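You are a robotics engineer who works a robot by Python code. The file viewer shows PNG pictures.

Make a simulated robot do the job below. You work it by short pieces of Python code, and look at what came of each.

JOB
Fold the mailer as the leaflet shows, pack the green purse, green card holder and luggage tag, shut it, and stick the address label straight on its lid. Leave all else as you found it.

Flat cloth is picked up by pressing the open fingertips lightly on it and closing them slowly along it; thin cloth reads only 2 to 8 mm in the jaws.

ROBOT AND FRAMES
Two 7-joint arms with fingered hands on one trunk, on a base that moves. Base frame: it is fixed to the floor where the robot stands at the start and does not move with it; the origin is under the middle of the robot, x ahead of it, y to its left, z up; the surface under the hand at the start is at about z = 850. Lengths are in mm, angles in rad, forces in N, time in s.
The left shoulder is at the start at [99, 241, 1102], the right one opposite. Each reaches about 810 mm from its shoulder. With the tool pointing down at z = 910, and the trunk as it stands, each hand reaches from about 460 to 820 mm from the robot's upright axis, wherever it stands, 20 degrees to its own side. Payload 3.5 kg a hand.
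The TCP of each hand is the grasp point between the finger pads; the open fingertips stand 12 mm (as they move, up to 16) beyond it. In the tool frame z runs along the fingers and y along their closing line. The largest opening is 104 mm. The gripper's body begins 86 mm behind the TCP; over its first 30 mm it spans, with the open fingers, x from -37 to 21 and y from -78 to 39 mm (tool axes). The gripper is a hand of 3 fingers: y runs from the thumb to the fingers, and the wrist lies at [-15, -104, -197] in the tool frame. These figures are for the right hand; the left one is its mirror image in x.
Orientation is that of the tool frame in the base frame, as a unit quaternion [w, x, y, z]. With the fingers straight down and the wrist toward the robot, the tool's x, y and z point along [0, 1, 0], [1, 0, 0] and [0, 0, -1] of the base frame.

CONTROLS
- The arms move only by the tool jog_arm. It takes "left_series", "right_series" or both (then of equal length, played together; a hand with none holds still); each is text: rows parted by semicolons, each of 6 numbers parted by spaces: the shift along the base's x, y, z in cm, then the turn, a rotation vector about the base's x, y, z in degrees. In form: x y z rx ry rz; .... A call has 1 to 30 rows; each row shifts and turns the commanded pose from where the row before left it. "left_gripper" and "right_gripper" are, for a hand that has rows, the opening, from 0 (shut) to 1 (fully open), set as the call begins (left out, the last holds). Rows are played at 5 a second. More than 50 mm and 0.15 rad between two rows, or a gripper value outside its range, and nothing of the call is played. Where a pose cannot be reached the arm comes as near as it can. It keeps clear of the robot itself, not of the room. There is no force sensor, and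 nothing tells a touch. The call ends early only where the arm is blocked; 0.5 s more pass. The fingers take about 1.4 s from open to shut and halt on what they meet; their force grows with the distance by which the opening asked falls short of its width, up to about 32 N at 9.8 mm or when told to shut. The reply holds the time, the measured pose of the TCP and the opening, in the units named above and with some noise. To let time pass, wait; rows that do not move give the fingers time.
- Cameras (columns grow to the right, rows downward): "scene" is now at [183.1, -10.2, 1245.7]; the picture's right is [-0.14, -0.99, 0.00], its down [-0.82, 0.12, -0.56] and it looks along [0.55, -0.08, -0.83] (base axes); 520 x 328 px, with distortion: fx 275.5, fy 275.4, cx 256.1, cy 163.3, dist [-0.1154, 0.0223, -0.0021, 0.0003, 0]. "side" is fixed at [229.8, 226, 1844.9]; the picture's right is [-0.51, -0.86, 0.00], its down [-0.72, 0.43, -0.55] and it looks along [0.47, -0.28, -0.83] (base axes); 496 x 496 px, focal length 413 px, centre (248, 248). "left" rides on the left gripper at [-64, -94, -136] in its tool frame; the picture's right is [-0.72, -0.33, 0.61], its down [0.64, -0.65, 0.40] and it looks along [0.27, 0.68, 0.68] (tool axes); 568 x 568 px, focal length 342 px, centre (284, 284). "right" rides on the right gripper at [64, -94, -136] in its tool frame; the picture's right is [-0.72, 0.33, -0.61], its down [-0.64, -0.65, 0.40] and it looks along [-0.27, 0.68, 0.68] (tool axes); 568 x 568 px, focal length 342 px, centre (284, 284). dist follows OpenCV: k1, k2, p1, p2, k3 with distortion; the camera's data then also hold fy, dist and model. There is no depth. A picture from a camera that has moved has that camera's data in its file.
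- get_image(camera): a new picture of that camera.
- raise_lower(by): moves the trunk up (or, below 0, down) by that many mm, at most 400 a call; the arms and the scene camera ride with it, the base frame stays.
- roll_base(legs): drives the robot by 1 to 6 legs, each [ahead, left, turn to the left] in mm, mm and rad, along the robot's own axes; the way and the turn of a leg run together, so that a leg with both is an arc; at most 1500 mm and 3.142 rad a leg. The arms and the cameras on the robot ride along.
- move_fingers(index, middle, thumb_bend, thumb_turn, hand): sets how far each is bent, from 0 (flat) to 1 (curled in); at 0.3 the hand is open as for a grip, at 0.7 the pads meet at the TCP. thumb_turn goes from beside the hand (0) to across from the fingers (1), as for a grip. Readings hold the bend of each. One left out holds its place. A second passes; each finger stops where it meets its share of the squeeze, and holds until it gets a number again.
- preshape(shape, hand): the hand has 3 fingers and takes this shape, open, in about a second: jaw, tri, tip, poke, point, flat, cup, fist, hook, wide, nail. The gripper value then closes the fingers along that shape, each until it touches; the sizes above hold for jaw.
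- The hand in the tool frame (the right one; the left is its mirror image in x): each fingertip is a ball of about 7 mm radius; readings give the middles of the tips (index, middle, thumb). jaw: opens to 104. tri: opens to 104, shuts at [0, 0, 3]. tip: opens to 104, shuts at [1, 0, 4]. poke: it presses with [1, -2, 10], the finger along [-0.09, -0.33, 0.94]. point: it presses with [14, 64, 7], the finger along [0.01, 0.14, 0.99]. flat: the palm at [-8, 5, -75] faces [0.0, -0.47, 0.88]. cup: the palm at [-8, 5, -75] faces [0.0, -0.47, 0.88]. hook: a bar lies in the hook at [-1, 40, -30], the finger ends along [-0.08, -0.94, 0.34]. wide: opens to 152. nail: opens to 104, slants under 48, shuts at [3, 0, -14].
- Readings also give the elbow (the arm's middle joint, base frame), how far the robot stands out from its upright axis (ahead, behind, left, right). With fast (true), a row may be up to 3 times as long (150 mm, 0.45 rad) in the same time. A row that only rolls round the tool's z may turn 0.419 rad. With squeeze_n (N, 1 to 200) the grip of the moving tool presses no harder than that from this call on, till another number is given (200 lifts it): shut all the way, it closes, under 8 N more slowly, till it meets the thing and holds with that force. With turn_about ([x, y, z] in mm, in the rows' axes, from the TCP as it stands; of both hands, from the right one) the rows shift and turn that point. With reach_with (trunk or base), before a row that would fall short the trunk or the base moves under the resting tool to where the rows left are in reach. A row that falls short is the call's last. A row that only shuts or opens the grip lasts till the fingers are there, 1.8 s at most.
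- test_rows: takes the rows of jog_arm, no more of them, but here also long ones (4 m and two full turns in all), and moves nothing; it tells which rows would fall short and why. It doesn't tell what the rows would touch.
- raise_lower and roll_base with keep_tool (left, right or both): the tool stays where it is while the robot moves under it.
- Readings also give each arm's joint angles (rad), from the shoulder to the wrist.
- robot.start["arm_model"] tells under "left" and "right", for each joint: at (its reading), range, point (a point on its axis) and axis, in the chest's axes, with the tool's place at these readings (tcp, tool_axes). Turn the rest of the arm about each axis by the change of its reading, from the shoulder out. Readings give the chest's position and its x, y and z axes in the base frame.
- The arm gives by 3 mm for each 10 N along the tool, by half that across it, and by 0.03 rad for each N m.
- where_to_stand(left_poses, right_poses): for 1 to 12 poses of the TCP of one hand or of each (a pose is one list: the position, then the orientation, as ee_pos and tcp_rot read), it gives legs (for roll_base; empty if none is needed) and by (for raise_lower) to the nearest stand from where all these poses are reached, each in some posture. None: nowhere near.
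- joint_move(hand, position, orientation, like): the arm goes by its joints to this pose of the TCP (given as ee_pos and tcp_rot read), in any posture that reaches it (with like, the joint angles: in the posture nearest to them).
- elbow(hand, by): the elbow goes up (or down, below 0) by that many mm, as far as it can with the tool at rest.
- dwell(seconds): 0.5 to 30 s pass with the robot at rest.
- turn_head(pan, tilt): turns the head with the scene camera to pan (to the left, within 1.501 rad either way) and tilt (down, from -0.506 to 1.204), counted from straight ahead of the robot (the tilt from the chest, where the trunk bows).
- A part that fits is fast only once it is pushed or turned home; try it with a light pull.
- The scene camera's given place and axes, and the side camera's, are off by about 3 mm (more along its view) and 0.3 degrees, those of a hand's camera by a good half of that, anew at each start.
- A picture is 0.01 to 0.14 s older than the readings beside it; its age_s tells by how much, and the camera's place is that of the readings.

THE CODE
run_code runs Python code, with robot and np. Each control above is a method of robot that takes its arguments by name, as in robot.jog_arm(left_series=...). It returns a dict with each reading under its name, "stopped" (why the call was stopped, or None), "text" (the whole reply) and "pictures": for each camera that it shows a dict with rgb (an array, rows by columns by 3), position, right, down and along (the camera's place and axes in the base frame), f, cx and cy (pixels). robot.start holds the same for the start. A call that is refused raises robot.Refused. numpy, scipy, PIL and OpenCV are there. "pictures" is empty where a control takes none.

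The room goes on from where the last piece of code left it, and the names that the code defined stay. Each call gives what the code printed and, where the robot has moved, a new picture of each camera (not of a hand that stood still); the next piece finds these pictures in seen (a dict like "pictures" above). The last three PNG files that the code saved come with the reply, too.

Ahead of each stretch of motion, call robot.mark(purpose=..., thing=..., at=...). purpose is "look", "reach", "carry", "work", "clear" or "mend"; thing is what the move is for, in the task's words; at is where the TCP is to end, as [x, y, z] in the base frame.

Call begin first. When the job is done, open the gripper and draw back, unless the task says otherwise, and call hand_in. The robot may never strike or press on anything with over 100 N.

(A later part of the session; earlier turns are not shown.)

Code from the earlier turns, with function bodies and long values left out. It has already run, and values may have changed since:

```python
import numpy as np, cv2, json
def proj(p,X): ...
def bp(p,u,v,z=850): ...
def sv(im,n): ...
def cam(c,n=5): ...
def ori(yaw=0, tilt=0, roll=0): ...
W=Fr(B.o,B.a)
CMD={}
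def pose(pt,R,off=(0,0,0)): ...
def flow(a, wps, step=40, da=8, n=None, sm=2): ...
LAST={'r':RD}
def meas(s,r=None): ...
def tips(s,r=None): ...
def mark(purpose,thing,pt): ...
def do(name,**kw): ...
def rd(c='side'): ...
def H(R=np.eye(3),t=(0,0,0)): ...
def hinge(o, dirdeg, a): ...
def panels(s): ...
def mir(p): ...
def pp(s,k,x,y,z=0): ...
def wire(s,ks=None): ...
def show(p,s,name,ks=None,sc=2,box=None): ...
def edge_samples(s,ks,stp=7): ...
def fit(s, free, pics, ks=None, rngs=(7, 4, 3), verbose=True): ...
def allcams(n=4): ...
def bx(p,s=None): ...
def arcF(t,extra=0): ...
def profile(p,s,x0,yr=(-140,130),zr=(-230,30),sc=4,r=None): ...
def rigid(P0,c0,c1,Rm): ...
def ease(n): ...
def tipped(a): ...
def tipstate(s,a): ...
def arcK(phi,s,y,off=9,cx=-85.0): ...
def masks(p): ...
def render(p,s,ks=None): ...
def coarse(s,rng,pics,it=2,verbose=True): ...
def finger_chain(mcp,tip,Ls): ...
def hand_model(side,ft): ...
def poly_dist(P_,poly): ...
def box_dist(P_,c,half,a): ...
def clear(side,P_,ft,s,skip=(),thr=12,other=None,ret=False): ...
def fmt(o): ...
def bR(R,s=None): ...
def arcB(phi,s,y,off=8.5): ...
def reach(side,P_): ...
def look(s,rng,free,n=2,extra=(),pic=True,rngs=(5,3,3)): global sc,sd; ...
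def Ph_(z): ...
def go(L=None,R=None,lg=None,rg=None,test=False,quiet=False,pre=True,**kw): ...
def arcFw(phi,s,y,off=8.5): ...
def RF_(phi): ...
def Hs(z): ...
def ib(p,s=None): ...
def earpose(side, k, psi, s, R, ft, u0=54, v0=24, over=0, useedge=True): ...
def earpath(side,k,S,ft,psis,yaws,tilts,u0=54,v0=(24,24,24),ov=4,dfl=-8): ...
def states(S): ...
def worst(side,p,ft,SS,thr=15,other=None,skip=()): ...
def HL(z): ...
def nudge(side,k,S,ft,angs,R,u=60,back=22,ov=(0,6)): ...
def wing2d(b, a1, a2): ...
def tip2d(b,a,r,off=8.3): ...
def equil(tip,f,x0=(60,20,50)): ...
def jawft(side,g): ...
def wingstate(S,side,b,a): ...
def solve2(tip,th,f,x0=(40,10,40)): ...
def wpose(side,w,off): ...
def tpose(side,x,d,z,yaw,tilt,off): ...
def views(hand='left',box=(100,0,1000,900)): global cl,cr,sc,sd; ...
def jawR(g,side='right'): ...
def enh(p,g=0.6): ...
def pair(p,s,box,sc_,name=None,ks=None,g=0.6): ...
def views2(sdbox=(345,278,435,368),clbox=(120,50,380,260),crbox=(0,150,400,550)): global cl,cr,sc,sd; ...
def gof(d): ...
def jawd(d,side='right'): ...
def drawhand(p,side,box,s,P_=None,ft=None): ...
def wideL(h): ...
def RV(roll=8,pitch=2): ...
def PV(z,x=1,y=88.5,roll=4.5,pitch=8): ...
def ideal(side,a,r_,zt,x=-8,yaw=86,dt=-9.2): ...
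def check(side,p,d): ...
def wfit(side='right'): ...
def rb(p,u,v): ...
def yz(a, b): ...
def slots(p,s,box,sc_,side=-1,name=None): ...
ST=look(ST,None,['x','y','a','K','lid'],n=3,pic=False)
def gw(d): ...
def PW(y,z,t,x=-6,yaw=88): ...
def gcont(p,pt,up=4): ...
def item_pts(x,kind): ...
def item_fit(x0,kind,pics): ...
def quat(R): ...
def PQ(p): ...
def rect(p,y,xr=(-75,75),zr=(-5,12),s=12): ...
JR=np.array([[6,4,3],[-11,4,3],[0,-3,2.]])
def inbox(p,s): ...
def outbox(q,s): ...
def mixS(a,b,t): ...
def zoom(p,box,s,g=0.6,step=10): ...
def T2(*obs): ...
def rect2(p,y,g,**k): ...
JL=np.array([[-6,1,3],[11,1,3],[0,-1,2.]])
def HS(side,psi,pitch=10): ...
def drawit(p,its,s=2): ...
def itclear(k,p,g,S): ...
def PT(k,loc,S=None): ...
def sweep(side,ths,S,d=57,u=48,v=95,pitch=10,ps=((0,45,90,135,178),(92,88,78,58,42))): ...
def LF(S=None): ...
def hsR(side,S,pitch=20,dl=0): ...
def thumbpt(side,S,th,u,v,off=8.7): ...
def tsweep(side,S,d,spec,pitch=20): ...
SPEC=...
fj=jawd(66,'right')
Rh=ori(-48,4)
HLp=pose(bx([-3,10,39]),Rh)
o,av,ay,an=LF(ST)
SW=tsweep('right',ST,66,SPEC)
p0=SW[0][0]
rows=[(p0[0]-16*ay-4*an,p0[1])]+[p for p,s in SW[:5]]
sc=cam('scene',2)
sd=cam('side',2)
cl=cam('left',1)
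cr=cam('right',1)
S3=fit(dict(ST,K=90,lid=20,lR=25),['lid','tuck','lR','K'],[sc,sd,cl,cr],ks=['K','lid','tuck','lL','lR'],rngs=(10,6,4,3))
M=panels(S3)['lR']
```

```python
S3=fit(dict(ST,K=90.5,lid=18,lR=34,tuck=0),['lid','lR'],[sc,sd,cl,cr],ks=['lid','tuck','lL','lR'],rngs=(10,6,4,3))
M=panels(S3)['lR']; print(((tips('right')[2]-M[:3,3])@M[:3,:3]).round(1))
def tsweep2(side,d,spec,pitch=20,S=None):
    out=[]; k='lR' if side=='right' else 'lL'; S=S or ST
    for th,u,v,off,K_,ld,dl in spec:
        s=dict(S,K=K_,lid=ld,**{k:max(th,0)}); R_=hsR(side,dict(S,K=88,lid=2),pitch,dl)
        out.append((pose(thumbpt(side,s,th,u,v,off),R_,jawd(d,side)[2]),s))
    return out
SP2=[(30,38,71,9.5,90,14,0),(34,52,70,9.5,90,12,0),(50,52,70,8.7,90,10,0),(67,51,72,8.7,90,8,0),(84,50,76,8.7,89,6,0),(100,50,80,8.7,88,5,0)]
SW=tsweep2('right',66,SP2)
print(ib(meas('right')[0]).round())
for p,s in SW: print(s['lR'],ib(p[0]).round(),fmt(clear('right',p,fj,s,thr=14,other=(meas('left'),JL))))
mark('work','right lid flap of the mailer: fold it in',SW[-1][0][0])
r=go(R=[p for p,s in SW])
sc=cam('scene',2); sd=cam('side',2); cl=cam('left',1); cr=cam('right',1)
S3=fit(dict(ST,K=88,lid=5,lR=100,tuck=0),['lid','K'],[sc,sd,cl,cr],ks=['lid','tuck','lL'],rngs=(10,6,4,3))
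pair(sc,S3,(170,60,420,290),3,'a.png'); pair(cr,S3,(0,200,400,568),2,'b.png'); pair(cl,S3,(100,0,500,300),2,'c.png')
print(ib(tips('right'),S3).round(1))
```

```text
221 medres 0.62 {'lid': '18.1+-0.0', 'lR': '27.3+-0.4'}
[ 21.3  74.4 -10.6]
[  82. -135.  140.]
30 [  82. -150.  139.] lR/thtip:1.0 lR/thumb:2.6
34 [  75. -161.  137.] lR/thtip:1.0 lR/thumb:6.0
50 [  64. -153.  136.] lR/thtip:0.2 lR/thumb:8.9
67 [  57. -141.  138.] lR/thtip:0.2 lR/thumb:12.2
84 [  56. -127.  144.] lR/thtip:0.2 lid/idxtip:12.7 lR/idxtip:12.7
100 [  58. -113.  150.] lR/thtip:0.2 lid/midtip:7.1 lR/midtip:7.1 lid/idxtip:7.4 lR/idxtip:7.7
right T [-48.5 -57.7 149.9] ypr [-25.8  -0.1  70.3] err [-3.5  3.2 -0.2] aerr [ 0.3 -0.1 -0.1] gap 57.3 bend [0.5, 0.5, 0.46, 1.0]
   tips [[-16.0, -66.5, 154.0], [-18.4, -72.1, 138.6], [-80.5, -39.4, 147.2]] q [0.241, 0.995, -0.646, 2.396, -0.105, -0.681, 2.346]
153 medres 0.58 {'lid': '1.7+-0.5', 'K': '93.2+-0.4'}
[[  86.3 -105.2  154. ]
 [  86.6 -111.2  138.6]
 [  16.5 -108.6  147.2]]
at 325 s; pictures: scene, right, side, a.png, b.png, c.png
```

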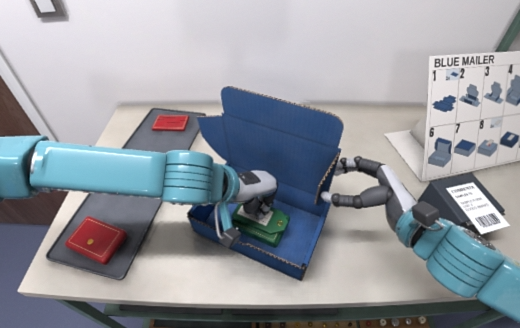

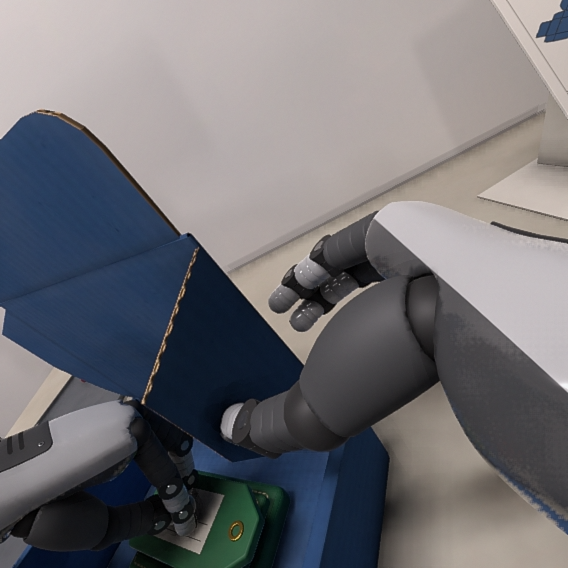

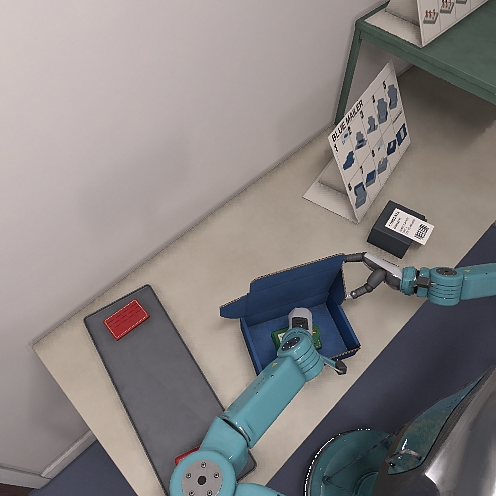

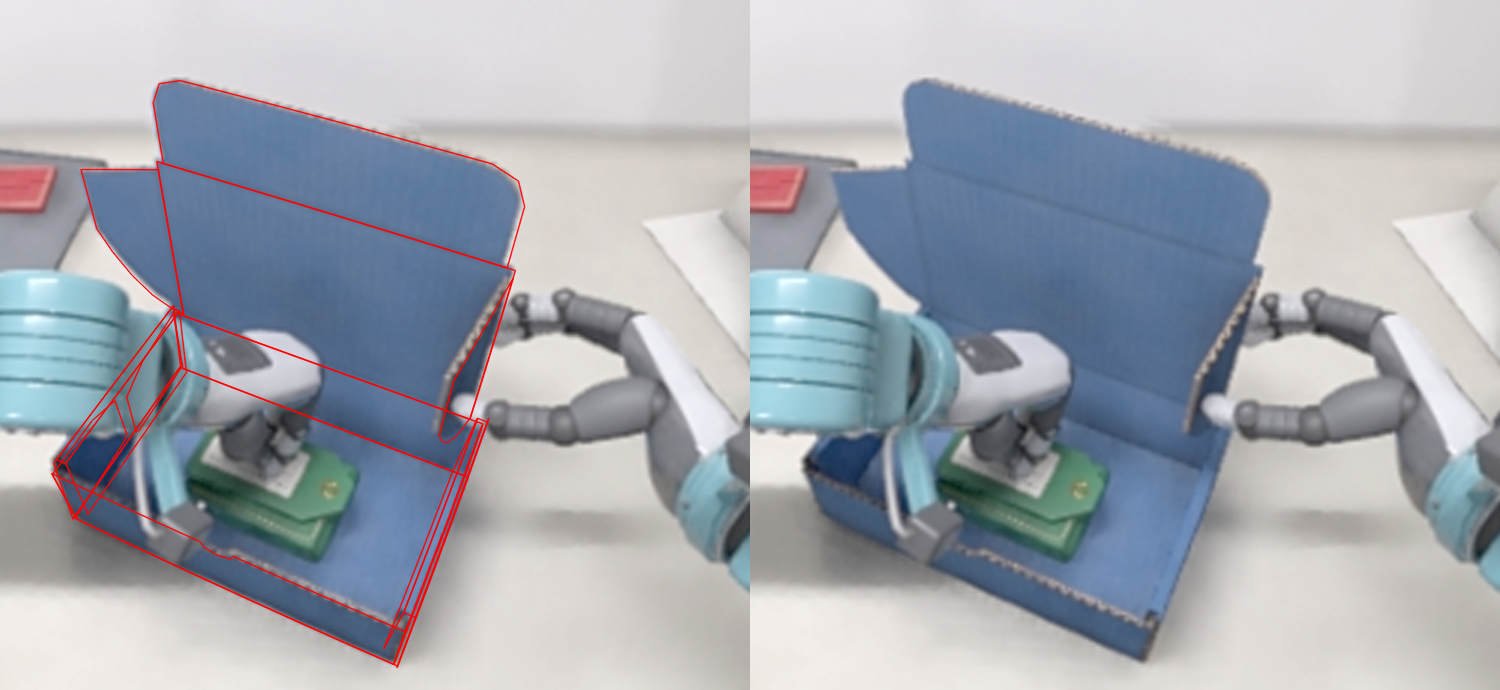

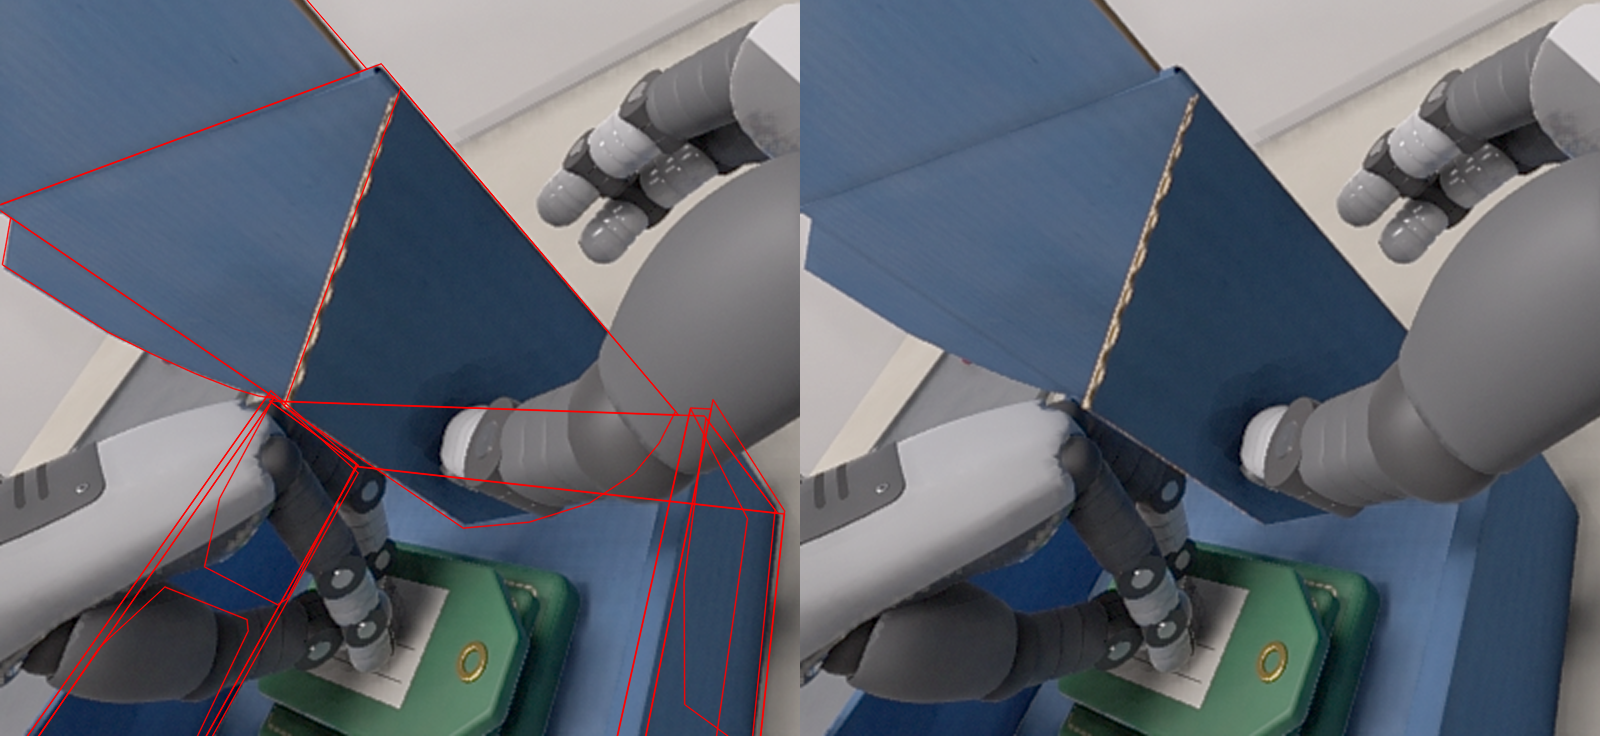

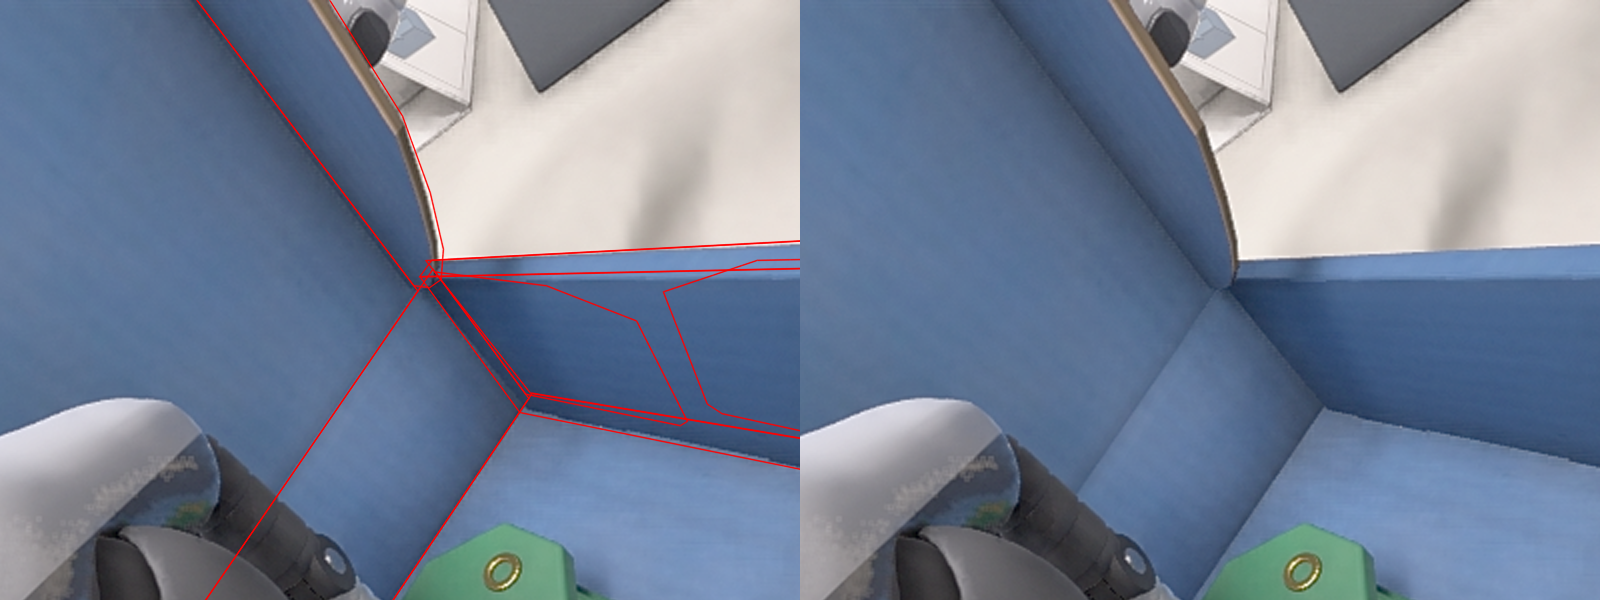

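```python
import inspect
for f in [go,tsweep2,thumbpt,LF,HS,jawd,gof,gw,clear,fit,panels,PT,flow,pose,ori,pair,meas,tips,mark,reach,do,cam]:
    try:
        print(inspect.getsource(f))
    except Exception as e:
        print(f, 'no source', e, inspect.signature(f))
print(ST)
print(CMD)
print(JL,JR)
```

```text
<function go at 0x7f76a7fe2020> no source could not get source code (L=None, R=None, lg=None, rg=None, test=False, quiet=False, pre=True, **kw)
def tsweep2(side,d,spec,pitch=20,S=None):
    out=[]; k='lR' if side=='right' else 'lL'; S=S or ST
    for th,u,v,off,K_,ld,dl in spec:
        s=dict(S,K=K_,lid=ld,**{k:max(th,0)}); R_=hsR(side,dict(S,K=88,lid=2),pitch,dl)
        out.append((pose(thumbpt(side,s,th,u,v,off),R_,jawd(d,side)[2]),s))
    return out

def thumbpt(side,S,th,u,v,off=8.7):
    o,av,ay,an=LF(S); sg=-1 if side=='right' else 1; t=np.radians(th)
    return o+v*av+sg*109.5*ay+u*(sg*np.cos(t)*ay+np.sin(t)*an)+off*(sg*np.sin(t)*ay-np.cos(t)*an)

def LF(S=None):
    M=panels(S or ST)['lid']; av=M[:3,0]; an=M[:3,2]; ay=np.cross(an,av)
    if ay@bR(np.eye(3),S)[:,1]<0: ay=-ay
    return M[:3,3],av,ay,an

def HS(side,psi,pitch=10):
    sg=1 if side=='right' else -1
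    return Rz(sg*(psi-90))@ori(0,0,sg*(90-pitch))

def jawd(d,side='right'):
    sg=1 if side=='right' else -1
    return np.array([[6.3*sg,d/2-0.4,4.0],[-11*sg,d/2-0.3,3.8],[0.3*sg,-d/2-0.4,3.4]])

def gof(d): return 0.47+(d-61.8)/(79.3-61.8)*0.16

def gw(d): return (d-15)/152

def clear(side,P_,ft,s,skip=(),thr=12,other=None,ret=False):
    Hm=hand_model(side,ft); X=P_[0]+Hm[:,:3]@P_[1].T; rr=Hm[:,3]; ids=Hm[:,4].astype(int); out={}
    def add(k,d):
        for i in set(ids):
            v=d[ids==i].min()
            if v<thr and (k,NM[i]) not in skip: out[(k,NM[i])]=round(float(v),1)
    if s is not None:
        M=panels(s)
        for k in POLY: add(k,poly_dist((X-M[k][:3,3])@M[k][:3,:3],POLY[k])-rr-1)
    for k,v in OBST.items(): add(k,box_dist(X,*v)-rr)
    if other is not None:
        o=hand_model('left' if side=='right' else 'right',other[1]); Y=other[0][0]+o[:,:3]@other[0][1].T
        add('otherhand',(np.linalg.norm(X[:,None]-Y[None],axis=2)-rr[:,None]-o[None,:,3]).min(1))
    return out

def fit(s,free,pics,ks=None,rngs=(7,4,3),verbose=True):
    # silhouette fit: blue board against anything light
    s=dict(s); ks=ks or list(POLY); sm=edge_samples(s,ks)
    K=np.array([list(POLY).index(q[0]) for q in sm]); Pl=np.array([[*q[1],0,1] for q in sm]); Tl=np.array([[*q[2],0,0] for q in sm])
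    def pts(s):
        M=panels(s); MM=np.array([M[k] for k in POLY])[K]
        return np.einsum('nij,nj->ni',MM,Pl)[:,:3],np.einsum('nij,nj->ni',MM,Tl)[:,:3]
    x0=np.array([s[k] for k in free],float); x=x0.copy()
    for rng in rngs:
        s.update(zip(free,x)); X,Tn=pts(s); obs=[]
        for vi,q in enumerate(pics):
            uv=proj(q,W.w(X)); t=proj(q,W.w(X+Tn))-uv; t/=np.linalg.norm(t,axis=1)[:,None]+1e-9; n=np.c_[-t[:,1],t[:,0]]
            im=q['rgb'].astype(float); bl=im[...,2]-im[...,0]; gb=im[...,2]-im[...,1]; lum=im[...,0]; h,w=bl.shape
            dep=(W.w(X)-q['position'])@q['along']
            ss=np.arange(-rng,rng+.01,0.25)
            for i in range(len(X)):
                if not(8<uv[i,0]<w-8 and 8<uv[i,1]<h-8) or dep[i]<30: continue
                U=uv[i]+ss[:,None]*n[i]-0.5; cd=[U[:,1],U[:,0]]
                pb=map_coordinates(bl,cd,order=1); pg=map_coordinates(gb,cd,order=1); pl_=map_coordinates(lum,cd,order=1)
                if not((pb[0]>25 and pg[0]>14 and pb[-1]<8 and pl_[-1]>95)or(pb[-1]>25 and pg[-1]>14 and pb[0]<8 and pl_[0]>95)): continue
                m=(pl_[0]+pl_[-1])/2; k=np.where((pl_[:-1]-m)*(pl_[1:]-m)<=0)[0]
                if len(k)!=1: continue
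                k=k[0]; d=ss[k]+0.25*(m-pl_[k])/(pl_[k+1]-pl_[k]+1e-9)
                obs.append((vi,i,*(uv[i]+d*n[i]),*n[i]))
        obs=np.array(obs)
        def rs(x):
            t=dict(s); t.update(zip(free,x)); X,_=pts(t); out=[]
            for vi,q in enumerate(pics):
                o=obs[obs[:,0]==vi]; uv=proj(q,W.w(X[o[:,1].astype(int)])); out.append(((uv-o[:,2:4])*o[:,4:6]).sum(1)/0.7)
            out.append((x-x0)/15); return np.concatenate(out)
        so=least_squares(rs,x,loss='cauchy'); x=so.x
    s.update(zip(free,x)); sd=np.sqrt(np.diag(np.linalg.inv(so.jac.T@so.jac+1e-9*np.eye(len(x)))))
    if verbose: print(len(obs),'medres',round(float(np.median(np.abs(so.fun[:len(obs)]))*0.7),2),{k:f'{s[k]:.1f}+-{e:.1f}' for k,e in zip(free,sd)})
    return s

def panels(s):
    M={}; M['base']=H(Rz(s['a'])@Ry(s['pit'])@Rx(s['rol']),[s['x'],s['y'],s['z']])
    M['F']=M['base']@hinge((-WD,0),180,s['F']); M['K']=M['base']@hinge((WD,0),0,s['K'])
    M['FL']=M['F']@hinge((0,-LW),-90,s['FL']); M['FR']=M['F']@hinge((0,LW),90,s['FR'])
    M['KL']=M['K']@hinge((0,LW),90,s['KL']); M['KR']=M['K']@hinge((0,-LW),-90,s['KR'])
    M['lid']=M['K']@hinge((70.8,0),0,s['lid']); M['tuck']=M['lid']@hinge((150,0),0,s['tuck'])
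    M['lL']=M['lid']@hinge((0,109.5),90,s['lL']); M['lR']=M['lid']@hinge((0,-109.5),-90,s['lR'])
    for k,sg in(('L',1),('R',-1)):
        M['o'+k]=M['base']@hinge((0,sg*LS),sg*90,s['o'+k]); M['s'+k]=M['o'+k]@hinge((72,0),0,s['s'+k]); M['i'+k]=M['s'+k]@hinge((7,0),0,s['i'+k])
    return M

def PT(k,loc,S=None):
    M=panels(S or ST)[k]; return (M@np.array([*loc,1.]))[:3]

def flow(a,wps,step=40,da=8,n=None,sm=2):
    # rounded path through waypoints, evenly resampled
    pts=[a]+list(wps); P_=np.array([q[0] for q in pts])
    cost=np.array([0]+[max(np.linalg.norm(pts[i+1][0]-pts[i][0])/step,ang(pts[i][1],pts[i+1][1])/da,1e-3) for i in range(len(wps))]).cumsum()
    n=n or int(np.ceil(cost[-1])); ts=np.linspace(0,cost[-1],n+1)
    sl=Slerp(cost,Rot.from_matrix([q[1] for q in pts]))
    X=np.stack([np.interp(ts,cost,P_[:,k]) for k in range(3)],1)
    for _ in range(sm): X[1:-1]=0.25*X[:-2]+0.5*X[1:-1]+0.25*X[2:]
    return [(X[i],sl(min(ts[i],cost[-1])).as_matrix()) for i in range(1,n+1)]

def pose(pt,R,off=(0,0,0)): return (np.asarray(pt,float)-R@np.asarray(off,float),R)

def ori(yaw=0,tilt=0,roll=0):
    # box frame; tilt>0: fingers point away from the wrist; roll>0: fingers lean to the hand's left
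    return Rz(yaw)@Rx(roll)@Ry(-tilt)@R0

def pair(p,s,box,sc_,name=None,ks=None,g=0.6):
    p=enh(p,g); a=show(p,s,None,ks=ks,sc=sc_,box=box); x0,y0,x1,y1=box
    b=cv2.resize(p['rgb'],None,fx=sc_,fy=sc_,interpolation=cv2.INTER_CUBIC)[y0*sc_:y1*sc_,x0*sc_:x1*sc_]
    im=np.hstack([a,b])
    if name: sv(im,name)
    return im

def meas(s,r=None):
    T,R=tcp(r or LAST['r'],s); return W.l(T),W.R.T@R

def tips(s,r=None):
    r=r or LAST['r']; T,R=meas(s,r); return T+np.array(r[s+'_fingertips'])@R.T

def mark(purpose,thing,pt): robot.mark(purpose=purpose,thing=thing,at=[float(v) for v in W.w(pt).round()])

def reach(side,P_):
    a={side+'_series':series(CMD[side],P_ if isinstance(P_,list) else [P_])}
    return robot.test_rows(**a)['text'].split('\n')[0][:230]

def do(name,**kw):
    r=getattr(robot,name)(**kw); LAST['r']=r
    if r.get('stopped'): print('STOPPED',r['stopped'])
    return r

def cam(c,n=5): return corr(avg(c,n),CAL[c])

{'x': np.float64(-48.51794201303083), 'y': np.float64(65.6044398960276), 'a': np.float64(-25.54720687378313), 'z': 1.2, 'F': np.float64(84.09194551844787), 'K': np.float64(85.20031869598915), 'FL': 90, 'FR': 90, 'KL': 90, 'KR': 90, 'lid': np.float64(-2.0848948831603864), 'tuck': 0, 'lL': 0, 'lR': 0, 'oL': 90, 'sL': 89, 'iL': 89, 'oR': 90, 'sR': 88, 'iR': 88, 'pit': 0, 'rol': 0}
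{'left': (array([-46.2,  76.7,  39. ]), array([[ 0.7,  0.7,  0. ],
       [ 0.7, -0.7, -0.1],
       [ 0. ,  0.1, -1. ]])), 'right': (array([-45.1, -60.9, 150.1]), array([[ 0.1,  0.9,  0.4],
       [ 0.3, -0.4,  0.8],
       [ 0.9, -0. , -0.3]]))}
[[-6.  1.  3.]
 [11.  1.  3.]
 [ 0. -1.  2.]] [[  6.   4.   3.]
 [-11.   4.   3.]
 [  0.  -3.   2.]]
at 325 s; pictures: none, as the robot has not moved
```

```python
pc={c:cam(c) for c in ['scene','side','left','right']}
S1=dict(ST,K=93.2,lid=1.7,lR=100)
sv(np.hstack([cv2.resize(enh(pc['right'],0.6)['rgb'],None,fx=1.5,fy=1.5),cv2.resize(enh(pc['left'],0.6)['rgb'],None,fx=1.5,fy=1.5)]),'a.png')
uv=proj(pc['side'],W.w(np.array([[ST['x'],ST['y'],100]])));print(uv)
u,v=uv[0].astype(int)
pair(pc['side'],S1,(max(u-100,0),max(v-100,0),u+100,v+100),4,'b.png')
sv(cv2.resize(enh(pc['scene'],0.6)['rgb'],None,fx=2.5,fy=2.5),'c.png')
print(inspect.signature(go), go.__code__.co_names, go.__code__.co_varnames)
print(tips('right'), inbox(tips('right')) if True else None)
```

```text
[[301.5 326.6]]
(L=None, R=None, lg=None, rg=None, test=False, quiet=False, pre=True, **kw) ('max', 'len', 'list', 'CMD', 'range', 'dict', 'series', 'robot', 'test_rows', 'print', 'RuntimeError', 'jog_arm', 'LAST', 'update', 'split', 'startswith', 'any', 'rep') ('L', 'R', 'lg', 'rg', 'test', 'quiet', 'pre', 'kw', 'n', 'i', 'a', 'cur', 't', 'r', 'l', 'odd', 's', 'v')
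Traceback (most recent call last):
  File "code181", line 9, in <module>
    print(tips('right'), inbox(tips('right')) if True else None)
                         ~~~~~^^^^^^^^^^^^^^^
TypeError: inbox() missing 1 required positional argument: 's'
at 325 s; pictures: a.png, b.png, c.png
```

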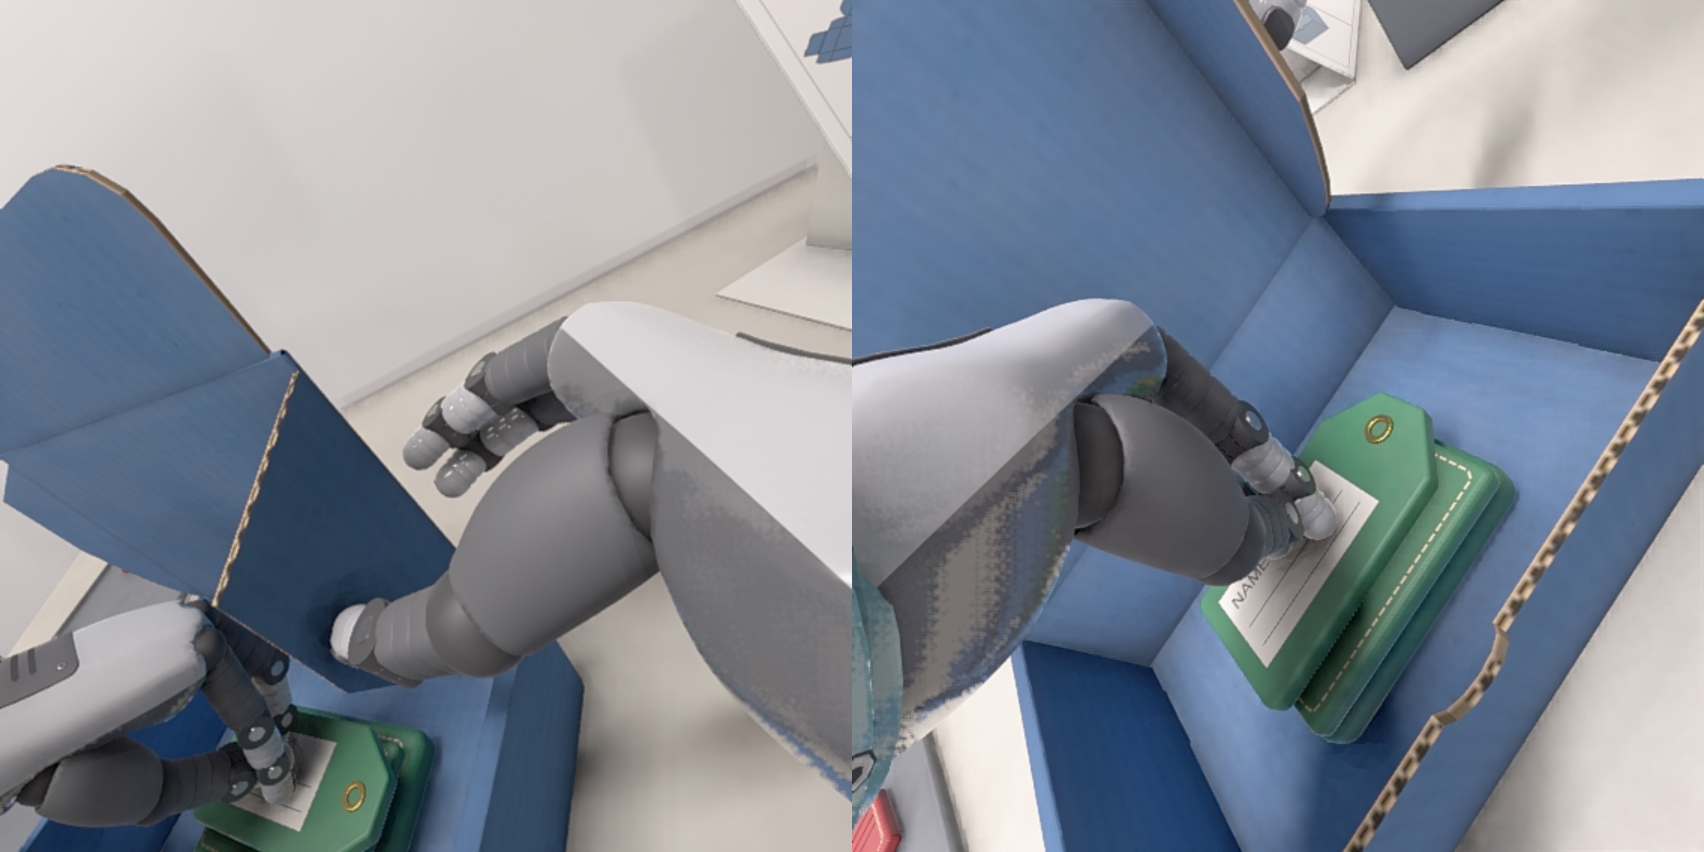

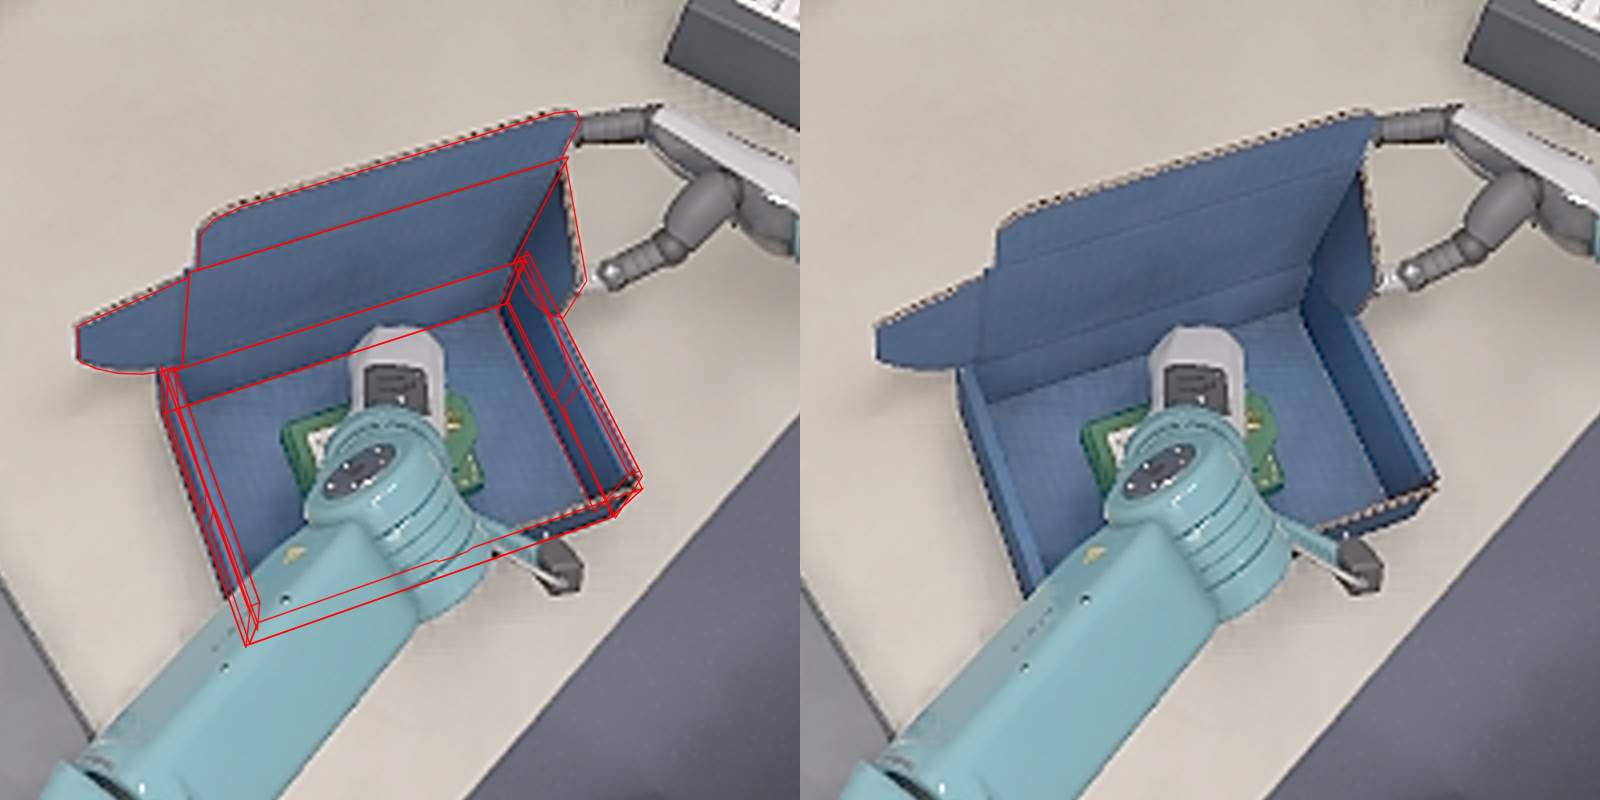

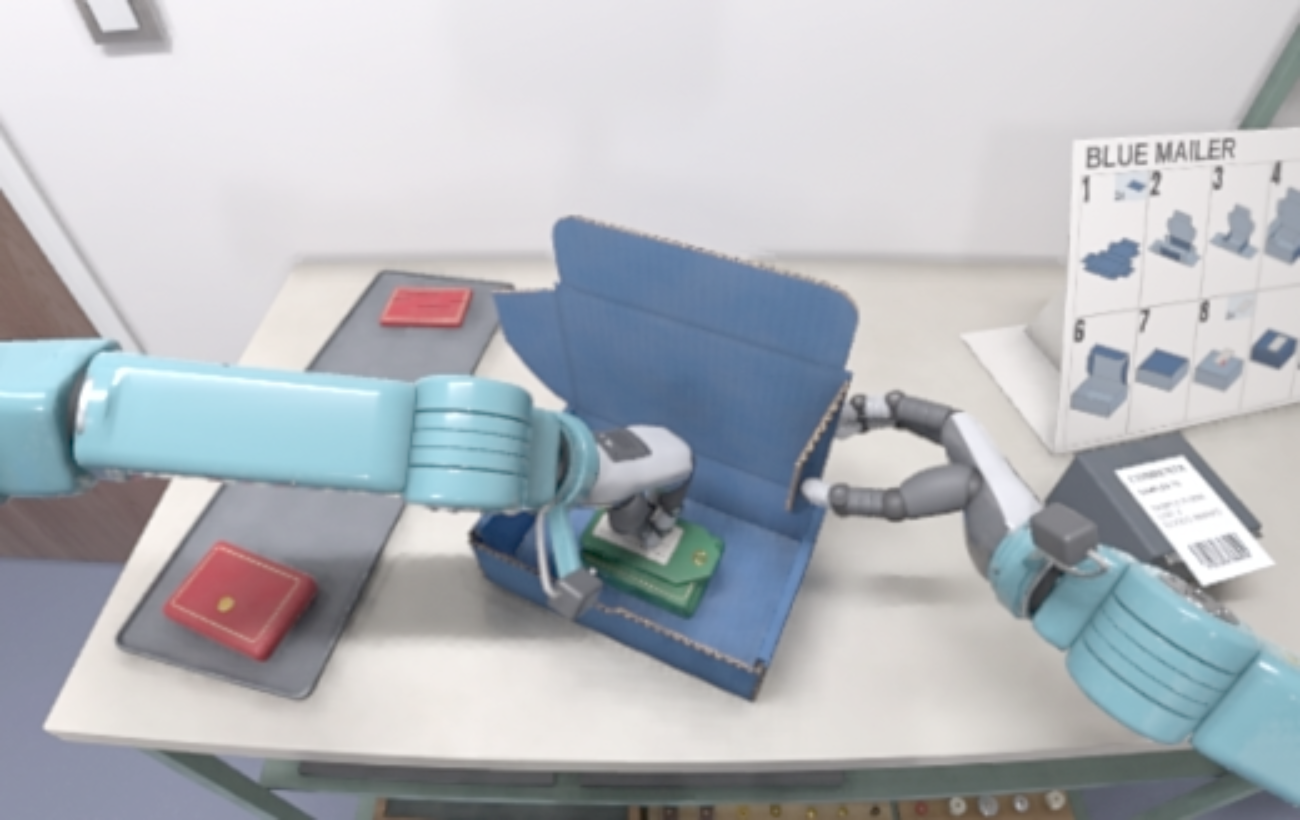

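```python
ST.update(K=93.2,lid=1.7,lR=100)
ST=fit(ST,['x','y','a','K','lid','lR','lL','tuck'],[pc['side'],pc['scene'],pc['right'],pc['left']])
CMD['right']=meas('right')
o,av,ay,an=LF(ST)
def lidc(X,S=None):
    o,av,ay,an=LF(S or ST); X=np.atleast_2d(X)-o; return np.c_[X@av,X@ay,X@an].round(1)
print(lidc(tips('right')),lidc(CMD['right'][0]))
R_=CMD['right'][1]; print(np.c_[av,ay,an].T@R_)
PR=[];
for th,u,d,K_,ld in [(116,50,64,90,4),(132,49,53,90,4),(148,48,41,90,3),(163,47,30,90,3),(177,46,20,90,3)]:
    s=dict(ST,K=K_,lid=ld,lR=th)
    P_=pose(thumbpt('right',s,th,u,80,8.7),R_,jawd(d)[2]); PR.append(P_)
    print(th,lidc(P_[0],s),lidc(P_[0]+jawd(d)@R_.T,s).tolist(),fmt(clear('right',P_,jawd(d),s,thr=6,other=(meas('left'),np.array(LAST['r']['left_fingertips'])))))
    print('   L',fmt(clear('left',meas('left'),np.array(LAST['r']['left_fingertips']),s,thr=15)))
print(reach('right',PR))
```

```text
635 medres 0.52 {'x': '-48.2+-0.1', 'y': '66.0+-0.1', 'a': '-25.7+-0.1', 'K': '92.2+-0.3', 'lid': '3.1+-0.4', 'lR': '101.9+-0.6', 'lL': '1.5+-0.4', 'tuck': '-0.4+-0.5'}
[[  80.6 -105.3  -20.1]
 [  65.2 -111.4  -19. ]
 [  80.2 -109.    50. ]] [[  79.5 -111.6   13.2]]
[[ 0.9 -0.1 -0.3]
 [ 0.3  0.   0.9]
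 [-0.1 -1.   0. ]]
116 [[ 78.6 -98.7  16.4]] [[80.9, -92.7, -15.5], [64.7, -98.7, -14.4], [80.0, -95.4, 48.8]] lR/thtip:0.2
   L 
132 [[ 79.  -86.4  15.3]] [[81.7, -80.5, -11.0], [65.5, -86.5, -10.0], [80.0, -83.2, 42.2]] lR/thtip:0.2 lid/midtip:2.0 lid/idxtip:3.0
   L 
148 [[ 79.8 -76.7  11.9]] [[83.3, -70.8, -8.4], [67.1, -76.8, -7.7], [80.0, -73.4, 32.8]] lid/midtip:-0.3 lR/thtip:0.2 lid/idxtip:0.4
   L 
163 [[ 80.  -70.4   6.6]] [[83.9, -64.5, -8.2], [67.6, -70.5, -7.4], [80.0, -67.1, 22.1]] lid/midtip:-0.6 lid/idxtip:0.2 lR/thtip:0.2
   L 
177 [[ 80.3 -67.3   0.7]] [[84.4, -61.4, -9.2], [68.2, -67.4, -8.4], [80.0, -64.0, 11.1]] lR/thtip:0.2 lid/midtip:0.4 lid/idxtip:1.2 lid/thtip:2.6 lR/midtip:2.6 lR/idxtip:3.7
   L 
every row is in reach
at 325 s; pictures: scene, side
```

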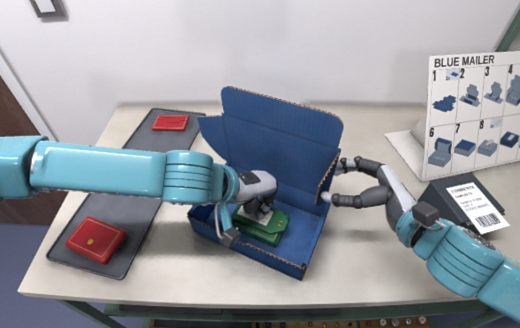

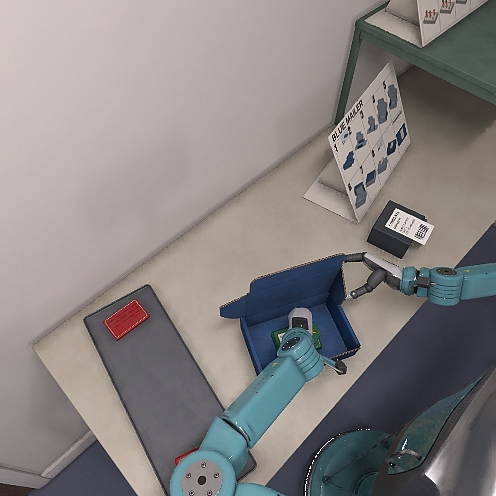

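```python
PR=[]
for th,u,d,K_,ld in [(121,50,62,90,4),(140,49,47,90,4),(159,47,33,90,3),(177,46,20,90,3)]:
    s=dict(ST,K=K_,lid=ld,lR=th); PR.append(pose(thumbpt('right',s,th,u,80,8.7),R_,jawd(d)[2]))
mark('work','right lid flap of the mailer',PR[-1][0])
r=go(R=PR+[PR[-1]],rg=0,squeeze_n=14)
pc={c:cam(c) for c in ['scene','side','left','right']}
print(lidc(tips('right')))
sv(np.hstack([cv2.resize(enh(pc['right'],0.6)['rgb'],None,fx=1.5,fy=1.5),cv2.resize(enh(pc['left'],0.6)['rgb'],None,fx=1.5,fy=1.5)]),'a.png')
S1=dict(ST,K=90,lid=3,lR=177)
pair(pc['side'],S1,(200,226,400,426),4,'b.png')
```

```text
right T [-10.4 -28.7 153.3] ypr [-25.    0.7  69.9] err [ 2.3 -2.9  1.1] aerr [-0.5 -0.1  0. ] gap 28.0 bend [0.66, 0.66, 0.54, 1.0]
   tips [[2.4, -29.2, 157.2], [1.6, -34.1, 142.2], [-39.2, -11.7, 152.1]] q [0.422, 0.838, -0.74, 2.283, -0.017, -0.749, 2.224]
[[ 83.7 -63.8 -20.8]
 [ 68.7 -68.5 -20.8]
 [ 82.8 -66.1  24.6]]
at 328 s; pictures: scene, right, side, a.png, b.png
```

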